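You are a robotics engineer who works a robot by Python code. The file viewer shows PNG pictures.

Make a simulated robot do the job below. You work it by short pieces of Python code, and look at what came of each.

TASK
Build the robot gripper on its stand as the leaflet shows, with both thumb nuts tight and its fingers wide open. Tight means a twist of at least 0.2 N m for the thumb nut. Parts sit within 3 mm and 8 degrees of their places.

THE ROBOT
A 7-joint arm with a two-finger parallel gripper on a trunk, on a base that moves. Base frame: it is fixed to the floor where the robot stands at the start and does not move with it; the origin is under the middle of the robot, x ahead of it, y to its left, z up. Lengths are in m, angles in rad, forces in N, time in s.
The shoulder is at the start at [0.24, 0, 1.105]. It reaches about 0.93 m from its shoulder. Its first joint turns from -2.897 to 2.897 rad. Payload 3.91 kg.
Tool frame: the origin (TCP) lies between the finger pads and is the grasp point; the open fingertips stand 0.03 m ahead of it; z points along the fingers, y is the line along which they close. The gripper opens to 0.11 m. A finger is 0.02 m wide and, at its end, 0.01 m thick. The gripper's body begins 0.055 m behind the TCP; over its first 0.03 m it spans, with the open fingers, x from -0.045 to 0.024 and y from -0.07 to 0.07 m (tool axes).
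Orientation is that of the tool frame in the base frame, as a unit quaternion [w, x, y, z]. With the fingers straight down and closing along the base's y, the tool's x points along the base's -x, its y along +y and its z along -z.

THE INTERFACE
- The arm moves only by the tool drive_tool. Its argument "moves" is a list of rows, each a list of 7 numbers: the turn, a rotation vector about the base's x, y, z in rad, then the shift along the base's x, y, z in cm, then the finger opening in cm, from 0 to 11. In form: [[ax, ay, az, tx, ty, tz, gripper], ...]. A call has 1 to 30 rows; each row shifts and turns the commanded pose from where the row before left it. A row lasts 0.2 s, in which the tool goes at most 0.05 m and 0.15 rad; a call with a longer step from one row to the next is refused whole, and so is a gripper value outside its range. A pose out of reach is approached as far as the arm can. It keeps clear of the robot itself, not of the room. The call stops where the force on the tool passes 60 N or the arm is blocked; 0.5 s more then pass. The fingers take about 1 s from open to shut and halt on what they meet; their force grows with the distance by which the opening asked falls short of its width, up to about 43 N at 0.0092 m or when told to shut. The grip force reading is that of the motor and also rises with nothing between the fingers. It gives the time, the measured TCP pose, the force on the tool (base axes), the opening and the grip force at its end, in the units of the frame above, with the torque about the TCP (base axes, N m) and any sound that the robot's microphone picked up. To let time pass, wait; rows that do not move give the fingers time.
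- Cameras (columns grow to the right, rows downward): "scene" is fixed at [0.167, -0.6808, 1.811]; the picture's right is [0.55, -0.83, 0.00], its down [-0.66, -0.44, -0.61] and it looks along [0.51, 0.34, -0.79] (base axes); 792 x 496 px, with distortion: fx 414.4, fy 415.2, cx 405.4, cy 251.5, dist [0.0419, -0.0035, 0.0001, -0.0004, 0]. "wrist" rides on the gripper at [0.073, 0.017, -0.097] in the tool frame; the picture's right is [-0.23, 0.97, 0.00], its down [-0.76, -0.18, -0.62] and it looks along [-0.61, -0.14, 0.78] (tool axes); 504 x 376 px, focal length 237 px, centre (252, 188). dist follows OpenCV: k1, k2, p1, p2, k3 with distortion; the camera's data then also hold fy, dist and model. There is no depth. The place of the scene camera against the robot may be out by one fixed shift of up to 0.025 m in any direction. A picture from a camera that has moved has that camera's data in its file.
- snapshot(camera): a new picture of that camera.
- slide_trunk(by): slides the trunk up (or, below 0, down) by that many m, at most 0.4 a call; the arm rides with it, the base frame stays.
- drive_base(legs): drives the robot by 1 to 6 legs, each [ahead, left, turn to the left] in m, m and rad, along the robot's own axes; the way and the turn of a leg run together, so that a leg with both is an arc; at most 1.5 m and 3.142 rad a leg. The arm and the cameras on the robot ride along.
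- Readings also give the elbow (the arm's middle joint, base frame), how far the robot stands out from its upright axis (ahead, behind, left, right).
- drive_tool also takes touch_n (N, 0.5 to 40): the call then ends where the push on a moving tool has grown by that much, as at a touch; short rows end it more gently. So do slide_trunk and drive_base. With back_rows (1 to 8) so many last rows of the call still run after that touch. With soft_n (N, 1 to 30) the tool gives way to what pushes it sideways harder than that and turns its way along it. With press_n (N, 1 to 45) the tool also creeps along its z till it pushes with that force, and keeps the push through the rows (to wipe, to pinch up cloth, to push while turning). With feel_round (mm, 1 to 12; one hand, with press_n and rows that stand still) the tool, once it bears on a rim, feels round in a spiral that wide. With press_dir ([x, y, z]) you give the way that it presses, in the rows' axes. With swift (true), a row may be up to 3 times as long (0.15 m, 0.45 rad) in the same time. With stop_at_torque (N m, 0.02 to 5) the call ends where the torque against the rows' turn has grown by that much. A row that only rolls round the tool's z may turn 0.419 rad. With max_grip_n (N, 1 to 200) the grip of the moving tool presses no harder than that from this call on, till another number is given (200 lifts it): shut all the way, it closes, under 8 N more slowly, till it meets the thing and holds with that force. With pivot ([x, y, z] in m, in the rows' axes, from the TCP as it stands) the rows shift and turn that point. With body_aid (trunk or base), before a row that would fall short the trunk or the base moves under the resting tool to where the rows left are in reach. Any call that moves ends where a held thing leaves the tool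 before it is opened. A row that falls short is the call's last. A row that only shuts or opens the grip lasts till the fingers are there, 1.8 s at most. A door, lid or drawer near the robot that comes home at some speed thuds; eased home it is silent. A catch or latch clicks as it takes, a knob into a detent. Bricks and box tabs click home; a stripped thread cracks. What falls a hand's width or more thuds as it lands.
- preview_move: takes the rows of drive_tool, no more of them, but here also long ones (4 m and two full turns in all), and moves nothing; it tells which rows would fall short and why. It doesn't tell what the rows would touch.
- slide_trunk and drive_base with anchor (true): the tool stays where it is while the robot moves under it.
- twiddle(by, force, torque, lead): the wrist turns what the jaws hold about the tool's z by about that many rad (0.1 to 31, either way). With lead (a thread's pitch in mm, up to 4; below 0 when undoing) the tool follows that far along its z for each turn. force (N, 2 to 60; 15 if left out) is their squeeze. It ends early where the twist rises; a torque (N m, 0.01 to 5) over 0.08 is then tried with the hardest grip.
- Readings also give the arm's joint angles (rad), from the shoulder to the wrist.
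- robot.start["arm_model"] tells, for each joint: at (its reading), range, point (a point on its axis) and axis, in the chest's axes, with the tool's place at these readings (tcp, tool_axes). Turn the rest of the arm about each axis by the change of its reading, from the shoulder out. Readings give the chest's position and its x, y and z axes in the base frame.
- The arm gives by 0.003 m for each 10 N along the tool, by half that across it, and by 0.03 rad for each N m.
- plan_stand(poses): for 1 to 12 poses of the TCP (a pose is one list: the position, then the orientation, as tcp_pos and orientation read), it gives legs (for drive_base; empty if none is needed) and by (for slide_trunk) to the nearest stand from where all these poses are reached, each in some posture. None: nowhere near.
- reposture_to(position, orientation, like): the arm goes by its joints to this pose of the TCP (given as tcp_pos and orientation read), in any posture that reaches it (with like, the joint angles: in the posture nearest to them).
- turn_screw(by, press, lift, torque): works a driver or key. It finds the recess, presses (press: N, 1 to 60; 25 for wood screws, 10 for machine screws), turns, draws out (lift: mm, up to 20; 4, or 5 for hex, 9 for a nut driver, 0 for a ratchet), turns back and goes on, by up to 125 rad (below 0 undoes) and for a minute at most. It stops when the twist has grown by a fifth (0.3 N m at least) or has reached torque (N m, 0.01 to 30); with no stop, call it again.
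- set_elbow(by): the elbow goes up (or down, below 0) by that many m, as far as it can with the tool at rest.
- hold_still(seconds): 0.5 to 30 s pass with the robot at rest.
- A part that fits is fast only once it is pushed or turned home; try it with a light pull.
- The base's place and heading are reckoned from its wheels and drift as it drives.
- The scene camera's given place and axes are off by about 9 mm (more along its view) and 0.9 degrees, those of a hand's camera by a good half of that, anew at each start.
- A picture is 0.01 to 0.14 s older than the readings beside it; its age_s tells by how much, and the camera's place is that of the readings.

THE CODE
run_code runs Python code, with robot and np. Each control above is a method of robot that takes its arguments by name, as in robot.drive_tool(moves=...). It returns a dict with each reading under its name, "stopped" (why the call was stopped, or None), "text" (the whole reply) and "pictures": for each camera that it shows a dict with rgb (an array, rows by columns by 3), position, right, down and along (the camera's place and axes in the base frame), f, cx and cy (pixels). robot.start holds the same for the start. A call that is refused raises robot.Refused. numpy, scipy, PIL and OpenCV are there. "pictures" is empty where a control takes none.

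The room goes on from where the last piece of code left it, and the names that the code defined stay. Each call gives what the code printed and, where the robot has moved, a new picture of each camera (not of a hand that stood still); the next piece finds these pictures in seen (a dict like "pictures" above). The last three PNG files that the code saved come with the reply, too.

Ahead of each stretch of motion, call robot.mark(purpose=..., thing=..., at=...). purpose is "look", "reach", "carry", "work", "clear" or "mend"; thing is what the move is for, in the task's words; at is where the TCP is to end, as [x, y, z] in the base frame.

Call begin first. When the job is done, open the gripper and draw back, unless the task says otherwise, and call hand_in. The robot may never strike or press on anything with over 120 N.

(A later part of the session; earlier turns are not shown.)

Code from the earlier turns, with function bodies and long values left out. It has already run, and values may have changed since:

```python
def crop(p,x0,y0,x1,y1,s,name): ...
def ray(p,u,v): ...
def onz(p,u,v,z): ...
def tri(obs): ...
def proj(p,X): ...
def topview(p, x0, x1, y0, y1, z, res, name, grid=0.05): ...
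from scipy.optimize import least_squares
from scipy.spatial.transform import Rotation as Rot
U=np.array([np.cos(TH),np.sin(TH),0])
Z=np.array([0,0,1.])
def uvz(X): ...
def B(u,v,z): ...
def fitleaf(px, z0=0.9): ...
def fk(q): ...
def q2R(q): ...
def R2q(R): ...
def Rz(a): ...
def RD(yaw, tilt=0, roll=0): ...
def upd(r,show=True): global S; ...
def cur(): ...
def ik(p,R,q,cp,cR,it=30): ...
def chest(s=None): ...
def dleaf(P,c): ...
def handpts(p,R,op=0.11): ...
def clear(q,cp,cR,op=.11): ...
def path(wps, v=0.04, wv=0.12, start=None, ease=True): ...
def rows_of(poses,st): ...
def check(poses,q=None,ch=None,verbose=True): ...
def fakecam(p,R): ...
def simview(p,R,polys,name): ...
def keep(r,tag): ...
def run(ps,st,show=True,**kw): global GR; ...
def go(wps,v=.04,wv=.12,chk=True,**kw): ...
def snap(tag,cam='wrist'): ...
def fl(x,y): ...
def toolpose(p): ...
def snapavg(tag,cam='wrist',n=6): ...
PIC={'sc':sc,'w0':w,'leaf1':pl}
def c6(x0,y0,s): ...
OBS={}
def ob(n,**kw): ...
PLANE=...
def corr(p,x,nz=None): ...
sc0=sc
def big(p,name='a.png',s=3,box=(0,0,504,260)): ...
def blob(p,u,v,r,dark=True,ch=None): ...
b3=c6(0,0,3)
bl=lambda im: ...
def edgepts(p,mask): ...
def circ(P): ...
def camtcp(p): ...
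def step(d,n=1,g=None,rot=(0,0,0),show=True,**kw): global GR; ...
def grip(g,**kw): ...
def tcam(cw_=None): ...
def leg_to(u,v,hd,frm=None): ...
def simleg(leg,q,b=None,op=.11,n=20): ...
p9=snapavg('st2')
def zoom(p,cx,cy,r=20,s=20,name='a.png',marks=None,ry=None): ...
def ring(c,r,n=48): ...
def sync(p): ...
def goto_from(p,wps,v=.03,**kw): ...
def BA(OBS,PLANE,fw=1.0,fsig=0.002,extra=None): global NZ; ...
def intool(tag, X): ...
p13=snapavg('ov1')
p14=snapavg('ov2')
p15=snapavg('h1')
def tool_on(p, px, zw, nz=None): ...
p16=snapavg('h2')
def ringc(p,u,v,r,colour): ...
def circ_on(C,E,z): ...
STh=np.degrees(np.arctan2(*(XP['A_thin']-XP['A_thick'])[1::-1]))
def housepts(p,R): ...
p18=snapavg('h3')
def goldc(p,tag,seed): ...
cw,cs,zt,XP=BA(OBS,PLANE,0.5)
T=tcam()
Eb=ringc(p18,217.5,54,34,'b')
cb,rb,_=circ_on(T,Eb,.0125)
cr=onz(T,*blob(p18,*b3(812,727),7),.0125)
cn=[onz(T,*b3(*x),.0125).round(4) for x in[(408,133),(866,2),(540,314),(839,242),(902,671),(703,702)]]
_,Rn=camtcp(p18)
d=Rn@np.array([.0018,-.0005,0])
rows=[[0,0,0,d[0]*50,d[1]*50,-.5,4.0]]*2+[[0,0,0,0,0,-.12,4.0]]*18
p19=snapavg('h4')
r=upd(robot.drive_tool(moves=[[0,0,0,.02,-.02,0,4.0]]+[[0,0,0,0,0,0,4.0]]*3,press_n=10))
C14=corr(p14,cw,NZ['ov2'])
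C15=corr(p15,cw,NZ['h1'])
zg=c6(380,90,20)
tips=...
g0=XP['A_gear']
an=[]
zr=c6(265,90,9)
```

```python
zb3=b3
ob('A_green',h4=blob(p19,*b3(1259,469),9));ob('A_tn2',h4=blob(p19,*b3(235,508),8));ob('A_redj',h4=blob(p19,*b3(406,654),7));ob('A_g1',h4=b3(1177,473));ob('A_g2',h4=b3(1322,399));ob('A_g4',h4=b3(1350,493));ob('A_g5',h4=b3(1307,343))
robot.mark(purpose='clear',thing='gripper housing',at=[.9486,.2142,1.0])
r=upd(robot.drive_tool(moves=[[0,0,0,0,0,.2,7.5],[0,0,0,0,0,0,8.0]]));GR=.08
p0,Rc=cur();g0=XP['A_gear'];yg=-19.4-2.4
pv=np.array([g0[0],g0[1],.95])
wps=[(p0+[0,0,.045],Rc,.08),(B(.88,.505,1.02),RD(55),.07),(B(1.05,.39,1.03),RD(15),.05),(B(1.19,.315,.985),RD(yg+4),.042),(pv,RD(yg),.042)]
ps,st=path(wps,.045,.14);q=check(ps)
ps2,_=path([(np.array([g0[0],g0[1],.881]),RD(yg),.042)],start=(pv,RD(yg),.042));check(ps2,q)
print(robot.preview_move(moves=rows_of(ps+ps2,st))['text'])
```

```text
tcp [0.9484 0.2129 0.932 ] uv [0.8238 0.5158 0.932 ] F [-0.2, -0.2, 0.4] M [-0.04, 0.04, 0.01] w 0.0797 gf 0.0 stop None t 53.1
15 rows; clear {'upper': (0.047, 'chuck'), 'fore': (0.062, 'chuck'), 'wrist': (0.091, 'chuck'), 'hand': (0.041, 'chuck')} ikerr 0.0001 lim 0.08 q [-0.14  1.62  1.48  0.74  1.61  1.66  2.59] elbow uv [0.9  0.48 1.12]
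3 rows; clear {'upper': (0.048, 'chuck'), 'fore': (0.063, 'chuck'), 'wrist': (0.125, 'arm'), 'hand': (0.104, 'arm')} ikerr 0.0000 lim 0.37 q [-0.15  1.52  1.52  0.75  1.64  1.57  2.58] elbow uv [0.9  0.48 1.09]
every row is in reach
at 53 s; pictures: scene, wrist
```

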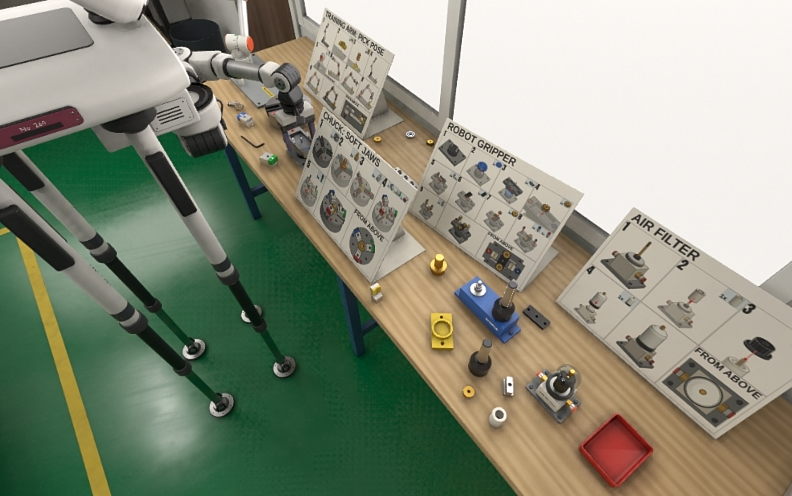

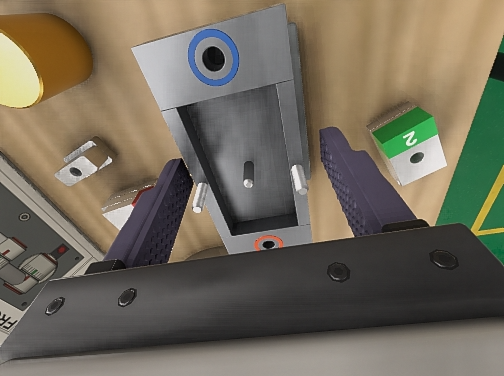

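```python
p20=snapavg('h5')
robot.mark(purpose='reach',thing='pinion',at=[float(g0[0]),float(g0[1]),.881])
r=run(ps,st);print(r['joint angles'],uvz(r['elbow']))
p21=snapavg('g1');big(p21)
```

```text
tcp [ 1.249  -0.1142  0.9493] uv [1.216  0.3072 0.9493] F [-0.2, 0.3, -0.7] M [0.0, -0.05, -0.01] w 0.0418 gf 0.1 stop None t 56.5
[-0.143, 1.644, 1.557, 0.728, 1.532, 1.637, 2.595] [0.89646193 0.47578353 1.1304    ]
at 57 s; pictures: scene, wrist, a.png
```

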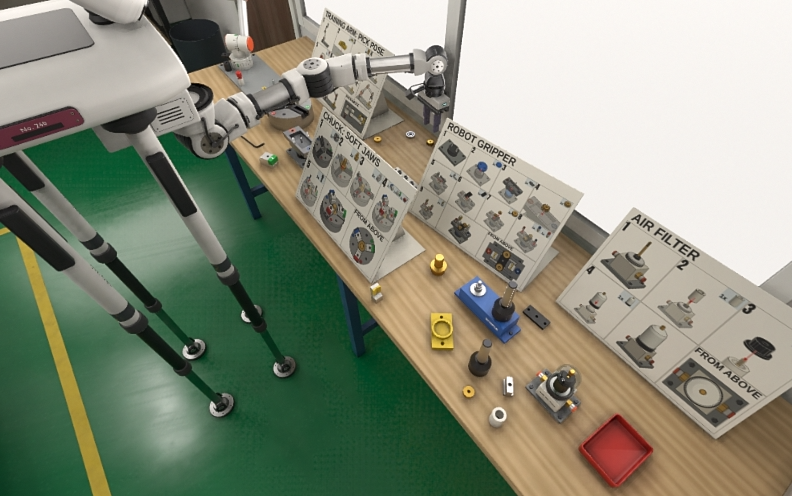

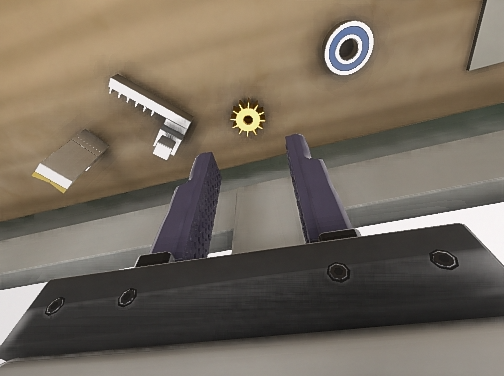

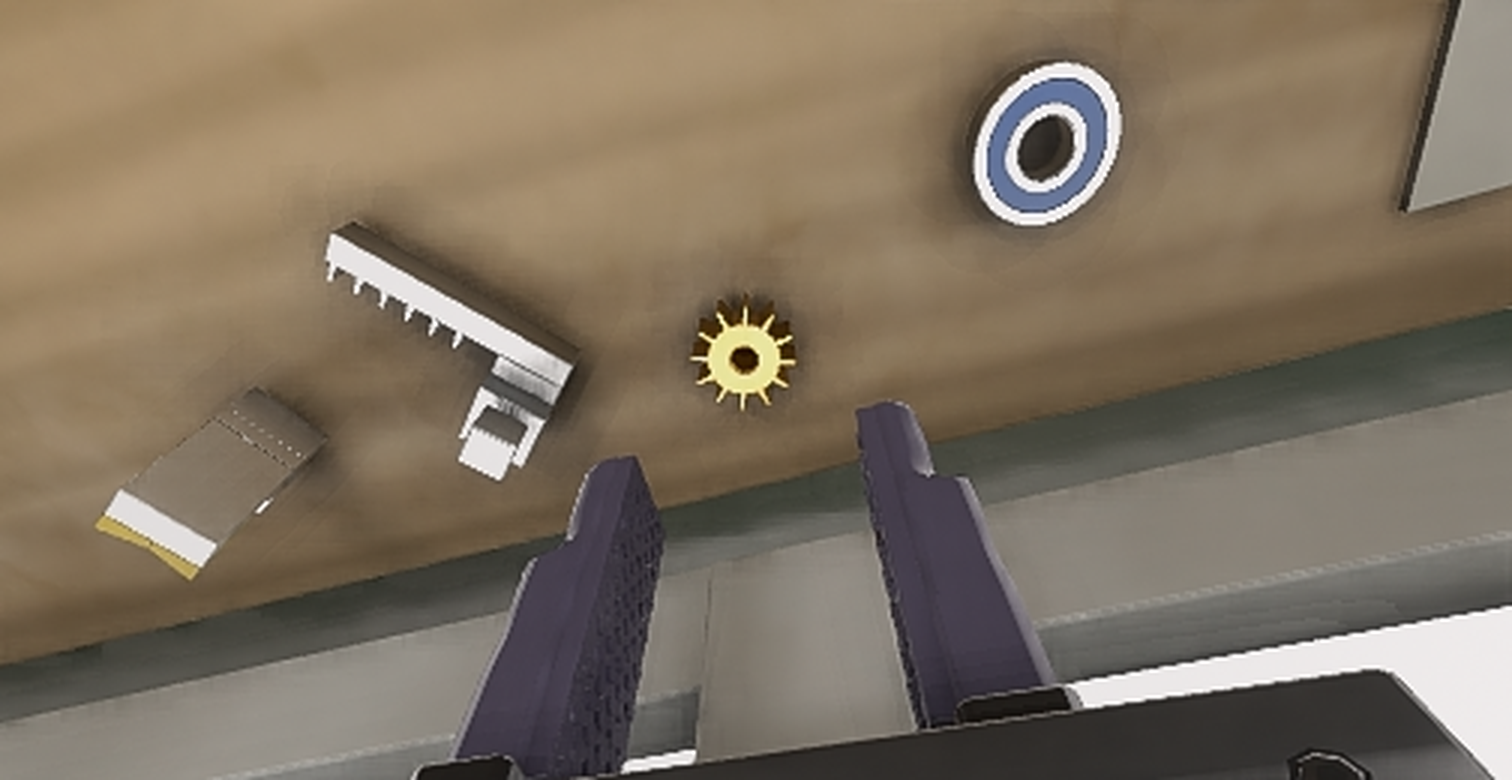

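```python
def refit(active=None):
    # light fit with the camera calibration held fixed: poses and points only
    global XP,NZ
    names=[n for n in OBS if n[:2]==GRP and len([t for t in OBS[n] if t!='sc'])>=2];tags=sorted({t for n in names for t in OBS[n] if t!='sc'})
    X0=np.array([XP[n] if n in XP else tri([(corr(PIC[t],cw),*OBS[n][t]) for t in OBS[n] if t!='sc'])[0] for n in names])
    II={t:[i for i,n in enumerate(names) if t in OBS[n]] for t in tags};UV={t:np.array([OBS[names[i]][t] for i in II[t]]) for t in tags};CC={t:corr(PIC[t],cw) for t in tags}
    zi=[(i,ZK[n]) for i,n in enumerate(names) if n in ZK]
    def res(x):
        nz=x[:6*len(tags)].reshape(-1,6);X=x[6*len(tags):].reshape(-1,3);r=[];Rs=Rot.from_rotvec(nz[:,3:]).as_matrix()
        for k,t in enumerate(tags):
            C=CC[t];M=Rs[k]@np.array([C['right'],C['down'],C['along']]).T;Y=(X[II[t]]-C['position']-nz[k,:3])@M
            r.append((Y[:,:2]/Y[:,2:]*C['f']+[C['cx'],C['cy']]-UV[t]).ravel()/.4)
        return np.concatenate(r+[(nz[:,:3]/.0008).ravel(),(nz[:,3:]/.0015).ravel(),[(X[i,2]-z)/.0004 for i,z in zi]])
    s=least_squares(res,np.r_[np.concatenate([NZ.get(t,np.zeros(6)) for t in tags]),X0.ravel()],loss='soft_l1',f_scale=2,x_scale=1e-3,max_nfev=30)
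    NZ.update(zip(tags,s.x[:6*len(tags)].reshape(-1,6)));XP.update(zip(names,s.x[6*len(tags):].reshape(-1,3)));print('refit cost %.1f'%s.cost,len(s.fun)-len(s.x))
GRP='A_';ZK={}
ob('A_gear',g1=blob(p21,*b3(744,360),6))
refit();print(uvz(XP['A_gear']),intool('g1',XP['A_gear']),NZ['g1'])
zoom(p21,248,119,24,24,'a.png');zoom(p21,115,135,88,8,'b.png',ry=66)
```

```text
refit cost 35.0 160
[1.21382769 0.30385003 0.86121496] [ 0.00064973 -0.00277842  0.09043892] [ 0.0010435   0.00030875  0.00020908  0.00016288 -0.00062187  0.0002052 ]
zoom a.png c6(224,95,24)
zoom b.png c6(27,69,8)
at 57 s; pictures: a.png, b.png
```

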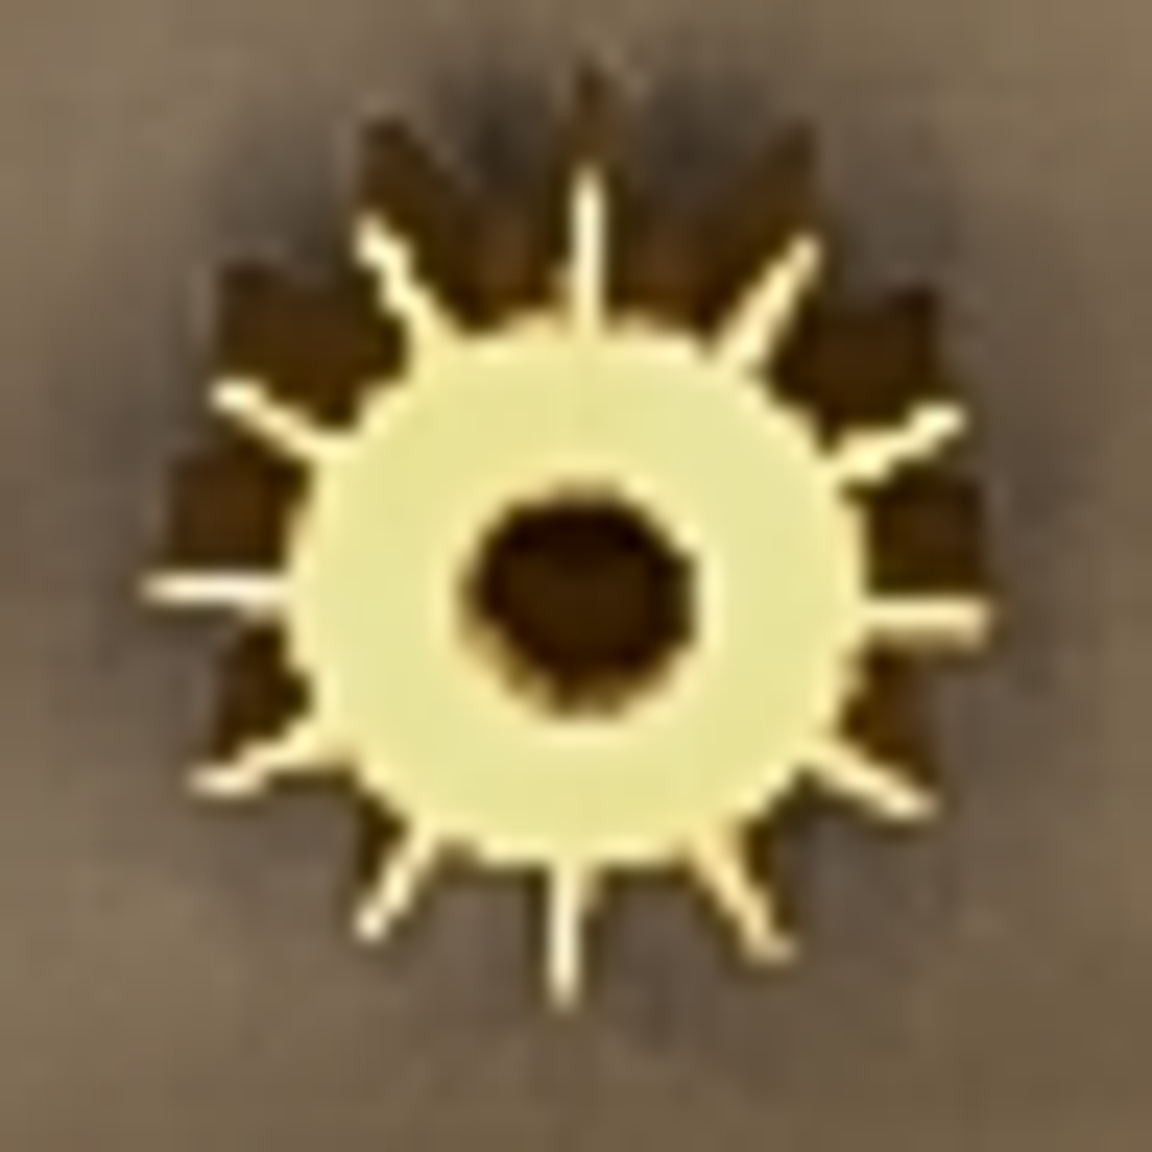

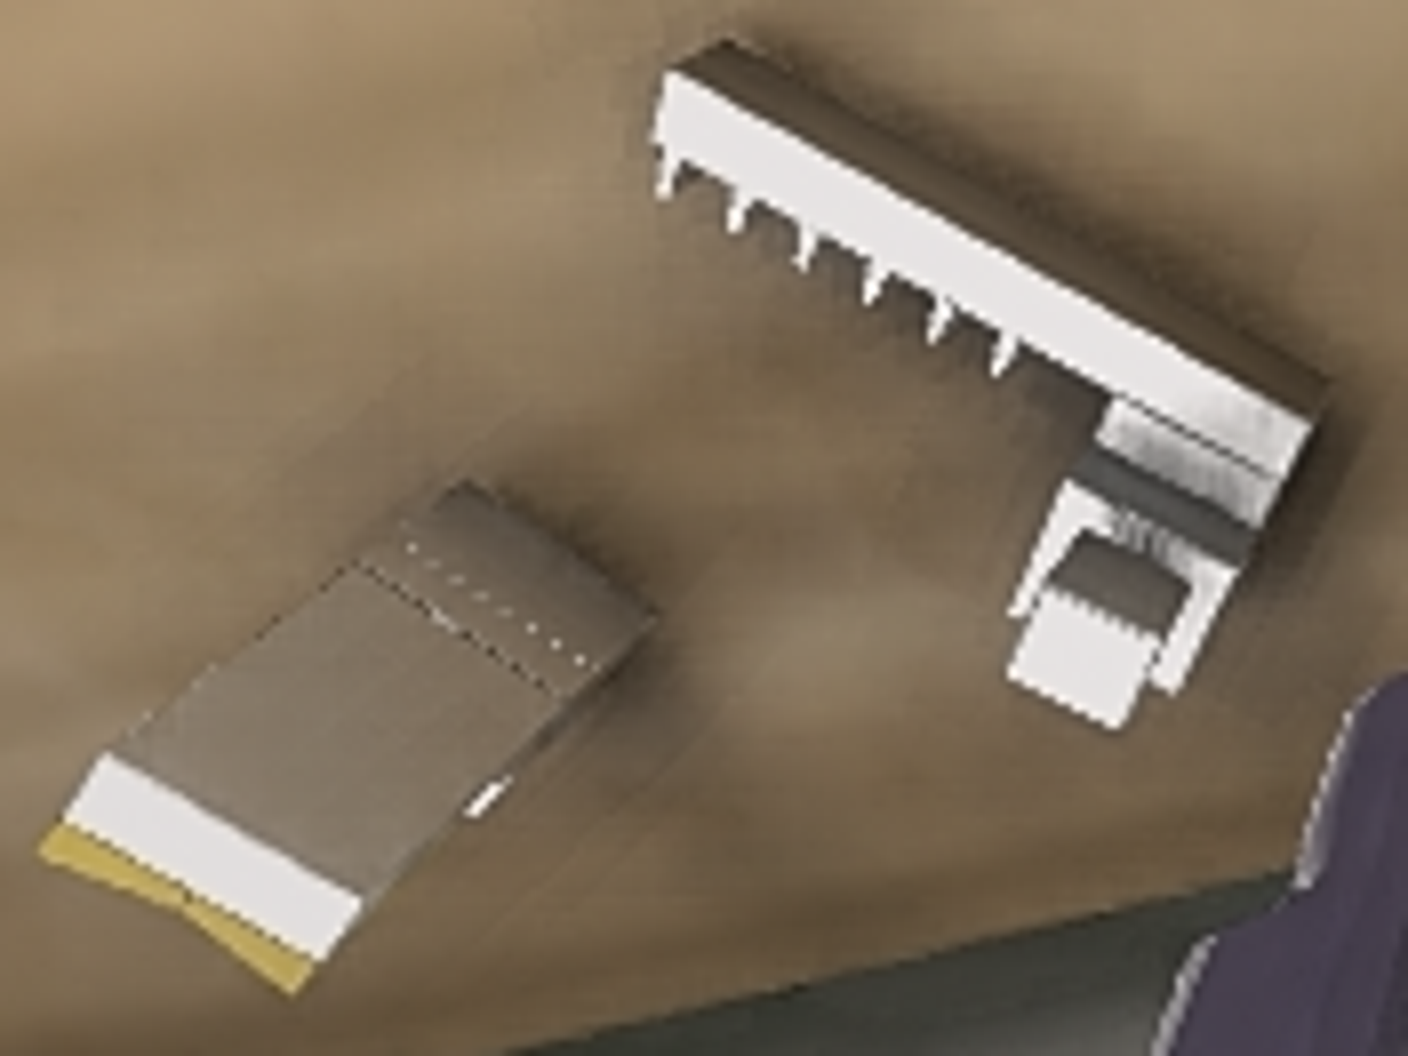

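```python
T=tcam();zg=c6(224,95,24)
tips=[(587,168),(812,240),(960,412),(988,620),(932,808),(780,958),(562,1003),(365,938),(192,783),(142,588),(218,390),(365,222)]
P=np.array([onz(T,*zg(*t),.0904) for t in tips]);c=P.mean(0);an=np.arctan2(P[:,1]-c[1],P[:,0]-c[0]);ph=np.degrees(np.angle(np.mean(np.exp(12j*an)))/12)%30
print(c,ph,np.linalg.norm(P-c,axis=1).mean())
def tmove(pic,d,dyaw=0,g=None,via=None,v=.025,level=True,**kw):
    # move by d given in the tool frame of that picture; ends upright, turned by dyaw (deg, seen from above)
    t,R=camtcp(pic);yaw=np.degrees(np.arctan2(-R[1,0],-R[0,0]));Rt=RD(yaw+dyaw) if level else Rz(np.radians(dyaw))@R
    g=GR if g is None else g
    wps=[(t+R@np.array(x),Rt,g) for x in (via or [])]+[(t+R@np.array(d),Rt,g)]
    ps,st=path(wps,v,start=(t,R,GR));return run(ps,st,**kw)
r=tmove(p21,[c[0],c[1]-.0004,.0695],-(ph-15),via=[[c[0],c[1],.04]],v=.025)
p22=snapavg('g2');big(p22,'a.png',6,(150,80,360,230));print(camtcp(p22)[0])
```

```text
[ 0.00072762 -0.00310504  0.0904    ] 15.176766650274832 0.014364335402017722
tcp [ 1.2422 -0.1189  0.8805] uv [1.2112 0.3005 0.8805] F [0.4, 0.8, 0.8] M [-0.03, 0.0, 0.01] w 0.0418 gf 0.0 stop None t 57.8
[ 1.24200566 -0.11930476  0.8797017 ]
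at 58 s; pictures: scene, wrist, a.png
```

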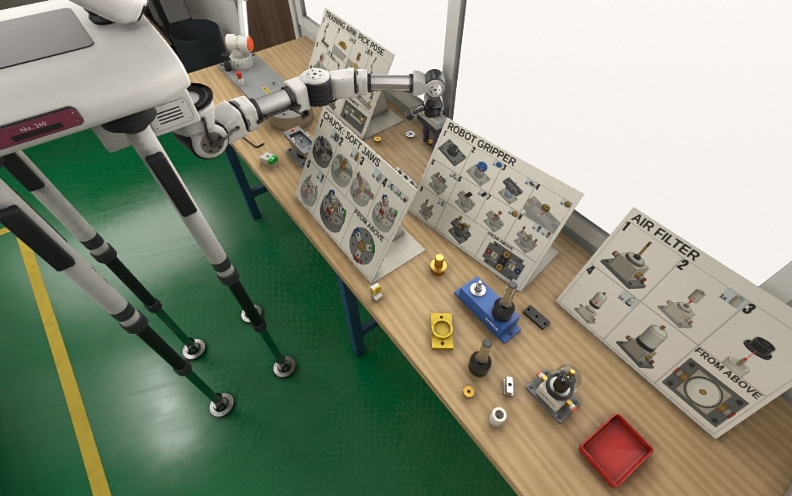

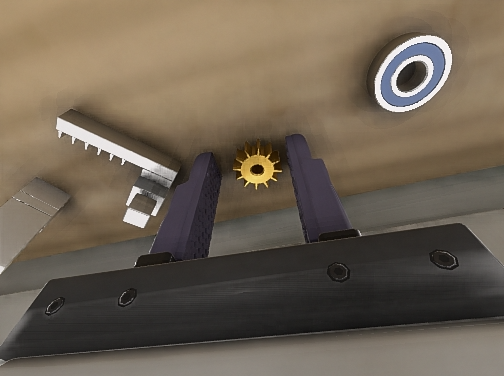

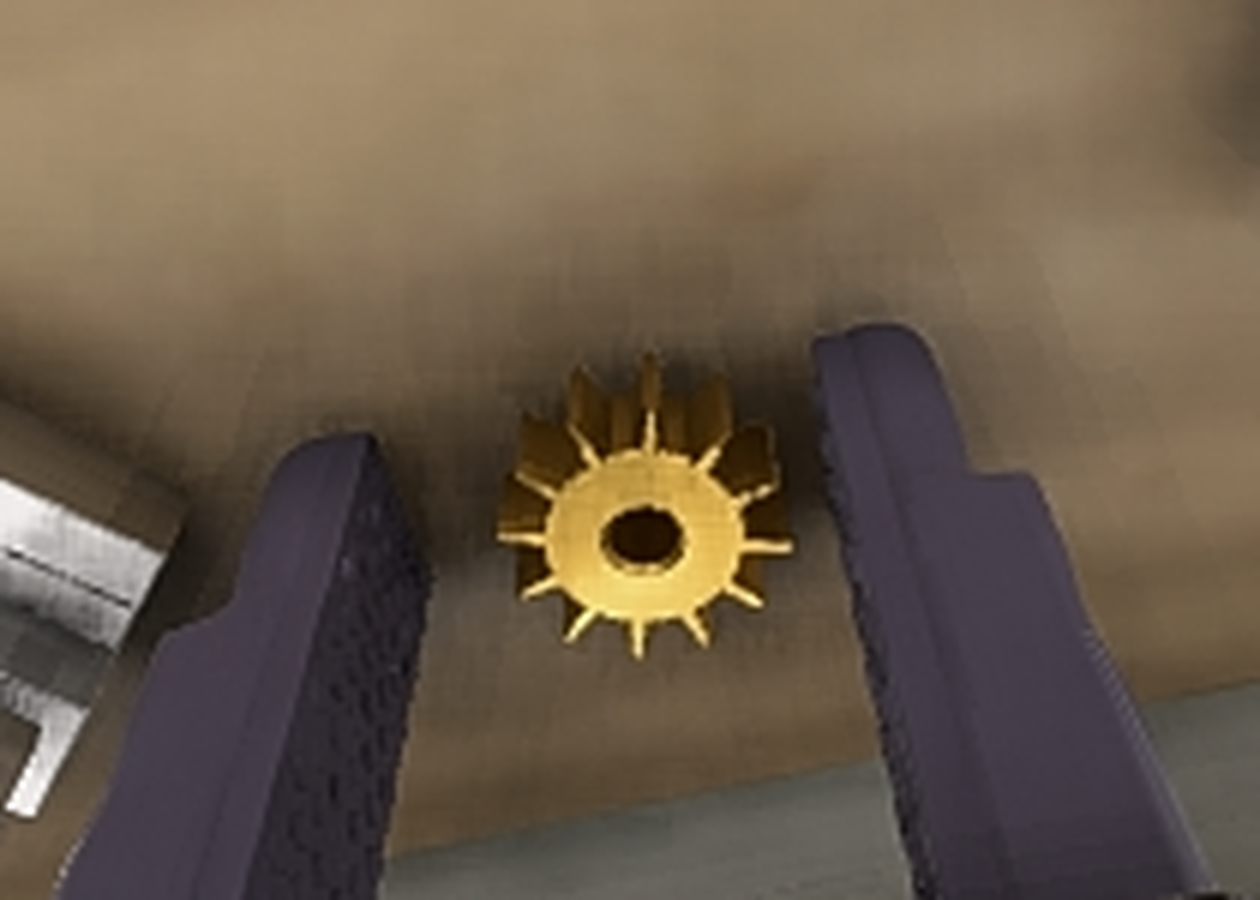

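```python
zc=c6(150,80,6)
tips=[(650,410),(722,440),(778,487),(793,548),(762,606),(708,646),(638,659),(566,642),(522,600),(498,539),(517,474),(569,427)]
def gearfit(tips):
    best=None
    for z in np.arange(.012,.03,.0002):
        P=np.array([onz(T,*t,z) for t in tips]);c=P.mean(0);rr=np.linalg.norm(P-c,axis=1).mean()
        if best is None or abs(rr-.0141)<best[0]: best=(abs(rr-.0141),c,P)
    _,c,P=best;an=np.arctan2(P[:,1]-c[1],P[:,0]-c[0]);return c,np.degrees(np.angle(np.mean(np.exp(12j*an)))/12)%30
c,ph=gearfit([zc(*t) for t in tips]);print(c,ph)
c=onz(T,*zc(644,540),.0192);print(c)
_,Rn=camtcp(p22);d=Rn@np.array([c[0],c[1]-.0004,-.001])
r=upd(robot.drive_tool(moves=[[0,0,0,d[0]*100,d[1]*100,d[2]*100,3.8],[0,0,0,0,0,0,1.5]],max_grip_n=25));GR=.015
p23=snapavg('g3');big(p23,'a.png',6,(150,80,360,230));zoom(p22,95,170,95,7,'b.png',ry=75)
```

```text
[-0.00193523  0.00309912  0.0198    ] 14.876909829088781
[-0.00111796  0.00330809  0.0192    ]
tcp [ 1.2451 -0.1164  0.8825] uv [1.2131 0.3038 0.8825] F [0.4, 0.0, -0.2] M [-0.03, 0.03, -0.02] w 0.0257 gf 22.8 stop None t 59.0
zoom b.png c6(0,95,7)
at 59 s; pictures: scene, wrist, a.png, b.png
```

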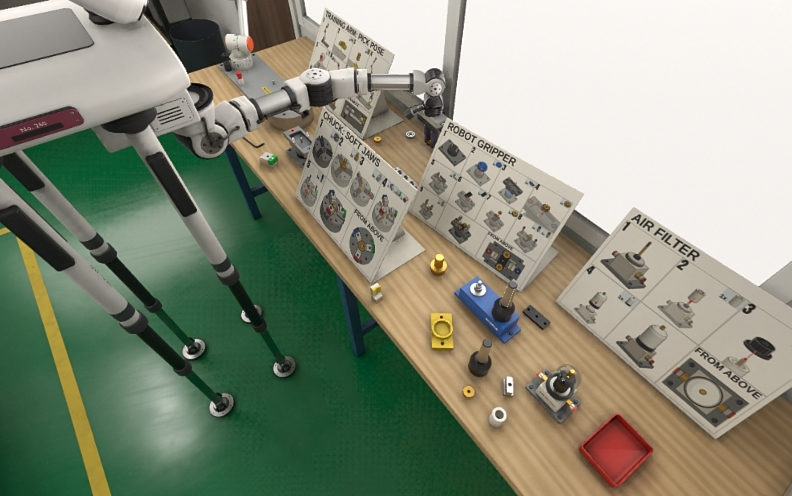

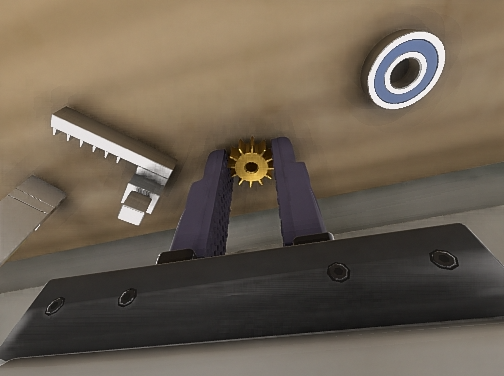

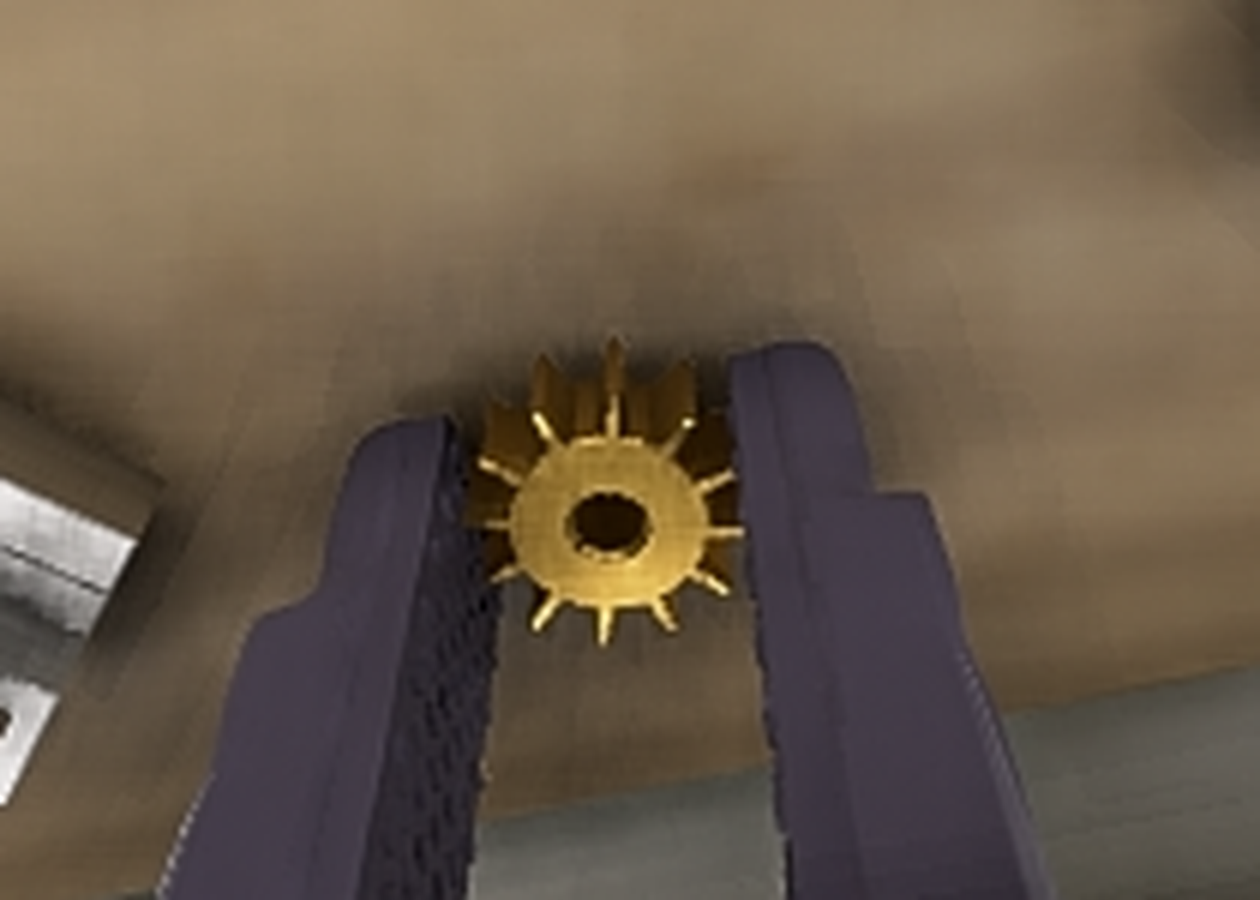

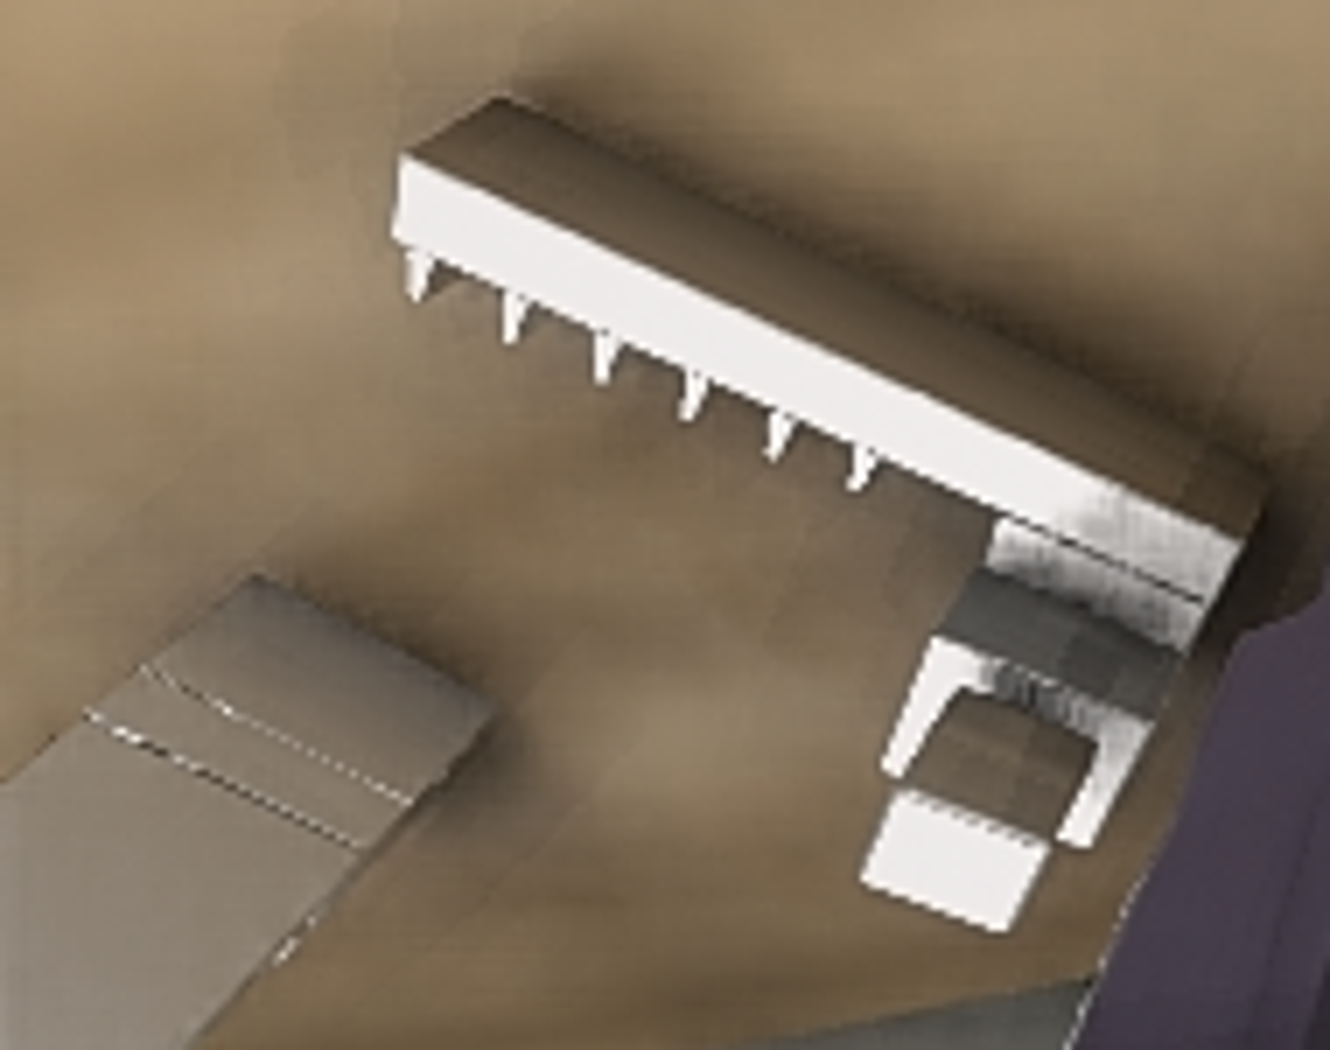

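```python
z1=c6(27,69,8);z2=c6(0,95,7);z3=c6(265,90,9)
RK=dict(At=((668,72),(401,152),(352,742)),Ab=((728,38),(502,95),(342,700)),Bt=((1314,420),(1242,542),(672,473)),Bb=((1332,383),(1270,472),(645,440)),
 t1=((663,197),(416,302),(402,767)),t6=((996,377),(853,490),(562,643)),P1=((1066,482),(934,635),(643,628)),P2=((1238,570),(1154,722),None),P3=((1172,694),(1088,850),None),P4=((1008,612),(881,768),None),
 Q1=((1044,590),(897,790),(712,676)),Q2=((1163,638),(1050,845),None),Q3=((1118,730),(1004,933),None),Q4=((1007,677),(861,880),(752,724)),Ai=((652,138),(392,237),None),
 Fb1=((466,480),(255,574),(520,935)),Fb2=((660,616),(497,710),(640,885)),Ft1=((107,754),None,(598,1156)),Ft2=((364,902),None,(735,1100)),Fy1=((39,852),None,(632,1218)),Fy2=((293,996),None,(766,1164)))
for n,o in RK.items():
    for t,z,px in zip(('g1','g2','ov2'),(z1,z2,z3),o):
        if px: ob('A_r'+n,**{t:z(*px)})
ob('A_gear',g2=zc(644,540));ob('A_bb',g1=b3(1046,147),g2=(411.5,77),ov2=b3(995,97))
for n in('Ab','Bb','Fb1','Fb2'): ZK['A_r'+n]=.85
refit()
A_=XP['A_rAt'];ex=XP['A_rBt']-A_;ex[2]=0;ex/=np.linalg.norm(ex);ey=np.cross(Z,ex)
print('rack heading',np.degrees(np.arctan2(ex[1],ex[0])))
for n in RK:
    X=XP['A_r'+n];print(n,uvz(X).round(4),np.round([(X-A_)@ex*1e3,(X-A_)@ey*1e3,(X[2]-.85)*1e3],1))
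print(intool('g2',XP['A_gear']))
```

```text
refit cost 56.2 212
rack heading 24.129461345554613
At [1.1573 0.2162 0.8602] [ 0.   0.  10.2]
Ab [1.1572 0.2174 0.85  ] [ 0.8  1.  -0. ]
Bt [1.2027 0.2593 0.8617] [62.6  0.  11.7]
Bb [1.203  0.2585 0.85  ] [62.4 -0.8  0. ]
t1 [1.1666 0.2102 0.8619] [  2.6 -10.7  11.9]
t6 [1.1904 0.2302 0.8602] [ 33.7 -12.7  10.2]
P1 [1.1987 0.2375 0.8715] [ 44.7 -13.1  21.5]
P2 [1.2124 0.2486 0.8701] [ 62.3 -14.4  20.1]
P3 [1.2235 0.2363 0.871 ] [ 61.9 -31.   21. ]
P4 [1.2104 0.2243 0.8708] [ 44.1 -30.7  20.8]
Q1 [1.2045 0.2358 0.8829] [ 47.7 -18.2  32.9]
Q2 [1.2113 0.2452 0.8846] [ 59.1 -16.1  34.6]
Q3 [1.2197 0.2359 0.884 ] [ 58.8 -28.7  34. ]
Q4 [1.2114 0.2283 0.8838] [ 47.6 -28.5  33.8]
Ai [1.1619 0.2124 0.862 ] [ 0.7 -5.9 12. ]
Fb1 [1.1885 0.1629 0.85  ] [-14.1 -60.1  -0. ]
Fb2 [1.2083 0.1726 0.85  ] [  7.  -66.8  -0. ]
Ft1 [1.1862 0.1709 0.9124] [-10.2 -52.7  62.4]
Ft2 [1.2078 0.1729 0.9057] [  6.8 -66.2  55.7]
Fy1 [1.1954 0.1482 0.9053] [-19.2 -75.5  55.3]
Fy2 [1.2134 0.1626 0.9092] [  3.7 -77.5  59.2]
[-0.00119297  0.00329946  0.01902356]
at 59 s; pictures: none, as the robot has not moved
```

```python
p0,Rc=cur();STw=(XP['A_thin']+XP['A_thick'])/2;ys=STh-90
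pe=np.array([STw[0],STw[1],.987])+U*.016
wps=[(p0+[0,0,.05],Rc,.015),(B(1.17,.33,1.0),RD(ys),.015),(B(1.0,.455,1.03),RD(ys),.015),(pe+U*.03+[0,0,.018],RD(ys),.015),(pe,RD(ys),.015)]
ps,st=path(wps,.045,.14);q=check(ps)
robot.mark(purpose='carry',thing='pinion',at=[float(STw[0]),float(STw[1]),.941])
ps.append(ps[-1])
r=run(ps,st);print(r['joint angles'],uvz(r['elbow']))
p24=snapavg('g4');big(p24)
```

```text
13 rows; clear {'upper': (0.051, 'chuck'), 'fore': (0.067, 'chuck'), 'wrist': (0.078, 'arm'), 'hand': (0.032, 'arm')} ikerr 0.0001 lim 0.15 q [-1.4   1.63  1.29  2.42  1.32  1.71  2.09] elbow uv [0.63 0.81 1.13]
tcp [0.9636 0.21   0.9854] uv [0.8391 0.5181 0.9854] F [-0.3, 0.4, -0.2] M [-0.04, -0.03, 0.01] w 0.0257 gf 23.2 stop None t 62.1
[-1.419, 1.689, 1.321, 2.423, 1.307, 1.641, 2.103] [0.62492903 0.80699623 1.1532    ]
at 62 s; pictures: scene, wrist, a.png
```

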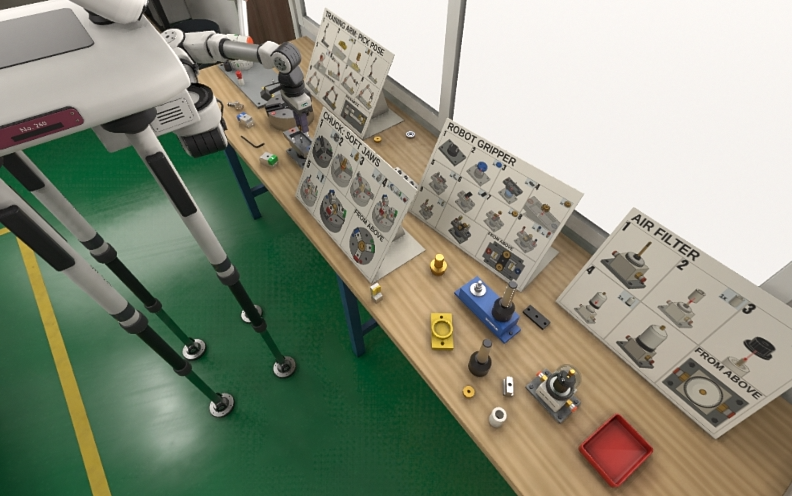

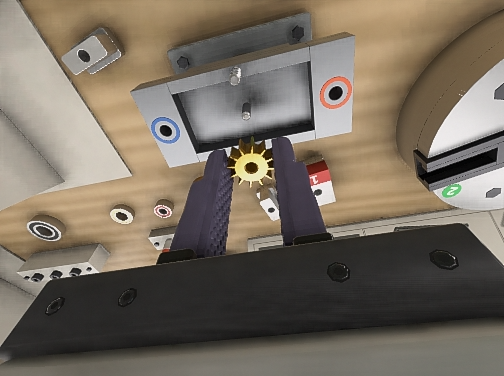

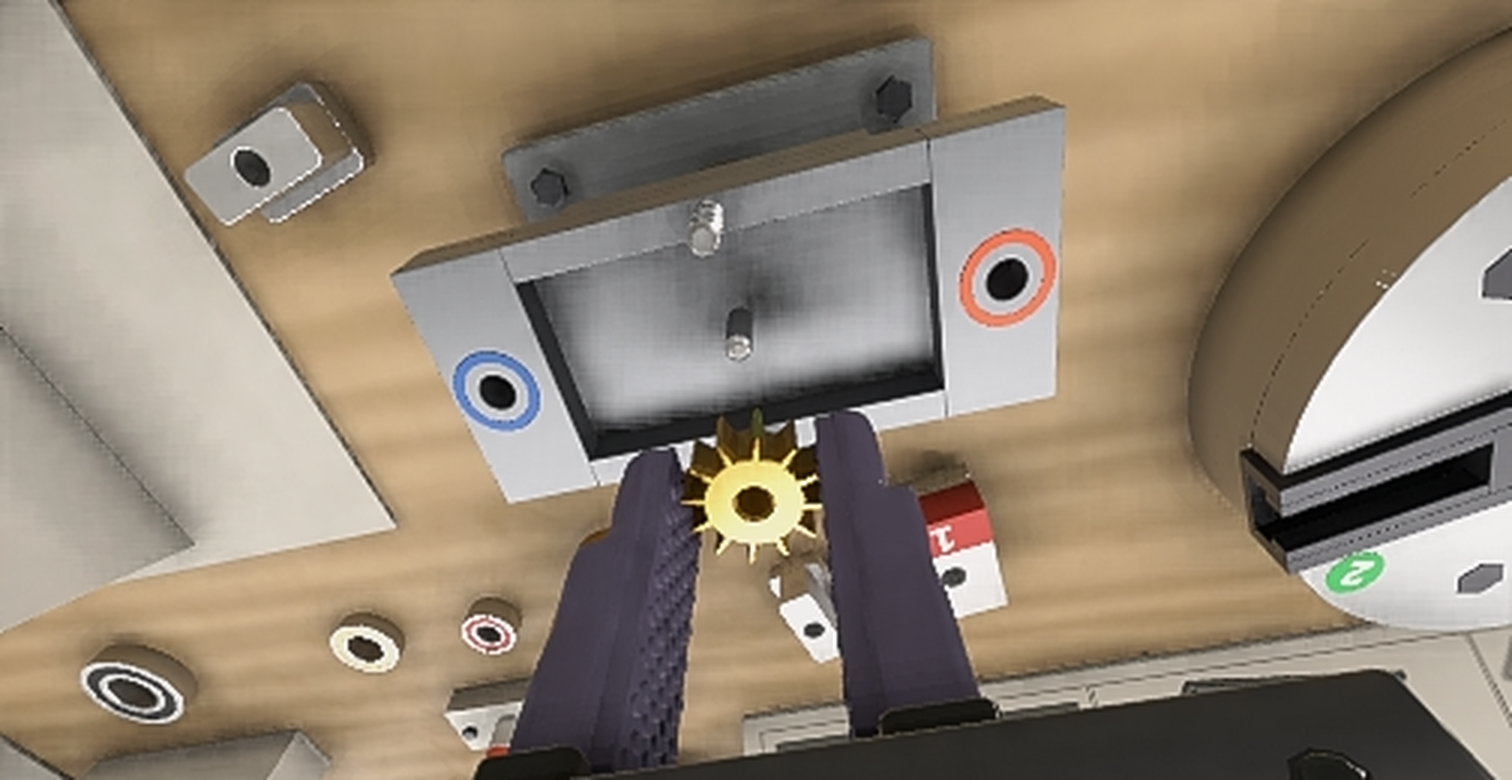

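```python
from scipy.ndimage import map_coordinates
def ringcenter(p,C,X,colour,dbg=False):
    im=p['rgb'].astype(float);g=(im[...,2]-im[...,0]) if colour=='b' else (im[...,0]-im[...,2]);g=g/(im.sum(2)+60)*400
    X=np.array(X,float);an=np.linspace(0,2*np.pi,72,endpoint=False);rs=np.linspace(.0045,.013,60);D=np.c_[np.cos(an),np.sin(an),0*an]
    for it in range(6):
        uv=proj(C,(X+D[:,None,:]*rs[None,:,None]).reshape(-1,3));G=map_coordinates(g,[uv[:,1],uv[:,0]],order=1,cval=0).reshape(72,60)
        top=np.percentile(G.max(1),70);W=np.clip((G-.35*top)/(.3*top),0,1);wd=W.sum(1);w0=np.median(wd[wd>3])
        ok=(wd>.65*w0)&(wd<1.4*w0);rc=(W*rs).sum(1)[ok]/wd[ok]
        A=np.c_[D[ok,:2],np.ones(ok.sum())]
        if ok.sum()<50: A=np.vstack([A,[0,0,5]]);rc=np.r_[rc,5*RMID]
        s=least_squares(lambda x:A@x-rc,[0,0,.0087],loss='soft_l1',f_scale=.0001,x_scale=1e-3).x;X[:2]+=s[:2]
    if dbg: print(colour,ok.sum(),round(s[2],5),round(np.std(A@s-rc),5))
    return tuple(proj(C,X)[0])
RMID=.0087;PSP=.1192
def hfit(p,guess=None,px=None,dbg=True):
    # housing top in the picture's own world frame: centre, heading (blue->red)
    C=corr(p,cw);z=.920
    if px is not None: b,r_=onz(C,*px[0],z),onz(C,*px[1],z)
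    else:
        c,h=guess;e=np.array([np.cos(h),np.sin(h),0]);b,r_=c-e*PSP/2,c+e*PSP/2
    ub=ringcenter(p,C,b,'b',dbg);ur=ringcenter(p,C,r_,'r',dbg)
    for _ in range(3):
        b,r_=onz(C,*ub,z),onz(C,*ur,z);z=C['position'][2]-(C['position'][2]-z)*PSP/np.linalg.norm(b-r_)
    b,r_=onz(C,*ub,z),onz(C,*ur,z);c=(b+r_)/2;h=np.arctan2(*(r_-b)[1::-1])
    if dbg: print('housing',uvz(c).round(4),'hd %.2f'%np.degrees(h))
    return c,h,ub,ur
def HP(H,x,y,z=0):
    # housing frame: x toward red, y away from the robot, z up from its top (m)
    c,h=H[:2];return c+np.array([np.cos(h),np.sin(h),0])*x+np.array([np.sin(h),-np.cos(h),0])*y+Z*z
def tot(p,X): t,R=camtcp(p);return R.T@(X-t)
H=hfit(p24,px=(b3(496,391),b3(1007,278)));H20=hfit(p20,px=((213.5,57.5),(268,243.5)));H19=hfit(p19,px=((217.5,54.5),(270.5,242)))
C24=corr(p24,cw)
ob('A_Hb',g4=H[2],h5=H20[2]);ob('A_Hr',g4=H[3],h5=H20[3]);ob('A_NL',g4=blob(p24,*b3(894,98),9));ob('A_b1',g4=blob(p24,*b3(489,634),4));ob('A_b2',g4=blob(p24,*b3(365,648),6));ob('A_tn2',g4=blob(p24,*b3(814,630),4),h5=blob(p20,76,172,8));ob('A_pl',g4=b3(397,528));ob('A_green',h5=blob(p20,413.5,158,9));ob('A_redj',g4=blob(p24,*b3(954,577),5))
ob('A_tn1',g4=blob(p24,*b3(251,167),9),st2=blob(p9,*b3(770,648),5),ov1=blob(p13,*b3(928,504),3))
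refit();print(uvz(XP['A_Hb']).round(4),uvz(XP['A_Hr']).round(4),np.linalg.norm(XP['A_Hb']-XP['A_Hr']))
def rect(H,a,b,z=0): return np.array([HP(H,-a,-b,z),HP(H,a,-b,z),HP(H,a,b,z),HP(H,-a,b,z),HP(H,-a,-b,z)])
zoom(p24,243,110,120,6,'a.png',ry=85,marks=[proj(C24,rect(H,.0706,.0296)),proj(C24,rect(H,.0446,.0224)),proj(C24,ring(HP(H,0,0,-.011),.003)),proj(C24,HP(H,0,0,.0085)),proj(C24,HP(H,0,-.026,.020))])
zoom(p24,248,140,45,14,'b.png')
```

```text
b 72 0.00885 4e-05
r 72 0.00887 0.0001
housing [0.8232 0.5158 0.9206] hd 70.98
b 72 0.00878 2e-05
r 50 0.00877 0.00017
housing [0.8238 0.5171 0.9194] hd 70.80
b 72 0.00887 2e-05
r 54 0.00887 0.00015
housing [0.8226 0.5175 0.9206] hd 70.86
refit cost 63.8 233
[0.8233 0.4575 0.9207] [0.8228 0.5766 0.9205] 0.11900762473257993
zoom a.png c6(123,25,6)
zoom b.png c6(203,95,14)
at 62 s; pictures: a.png, b.png
```

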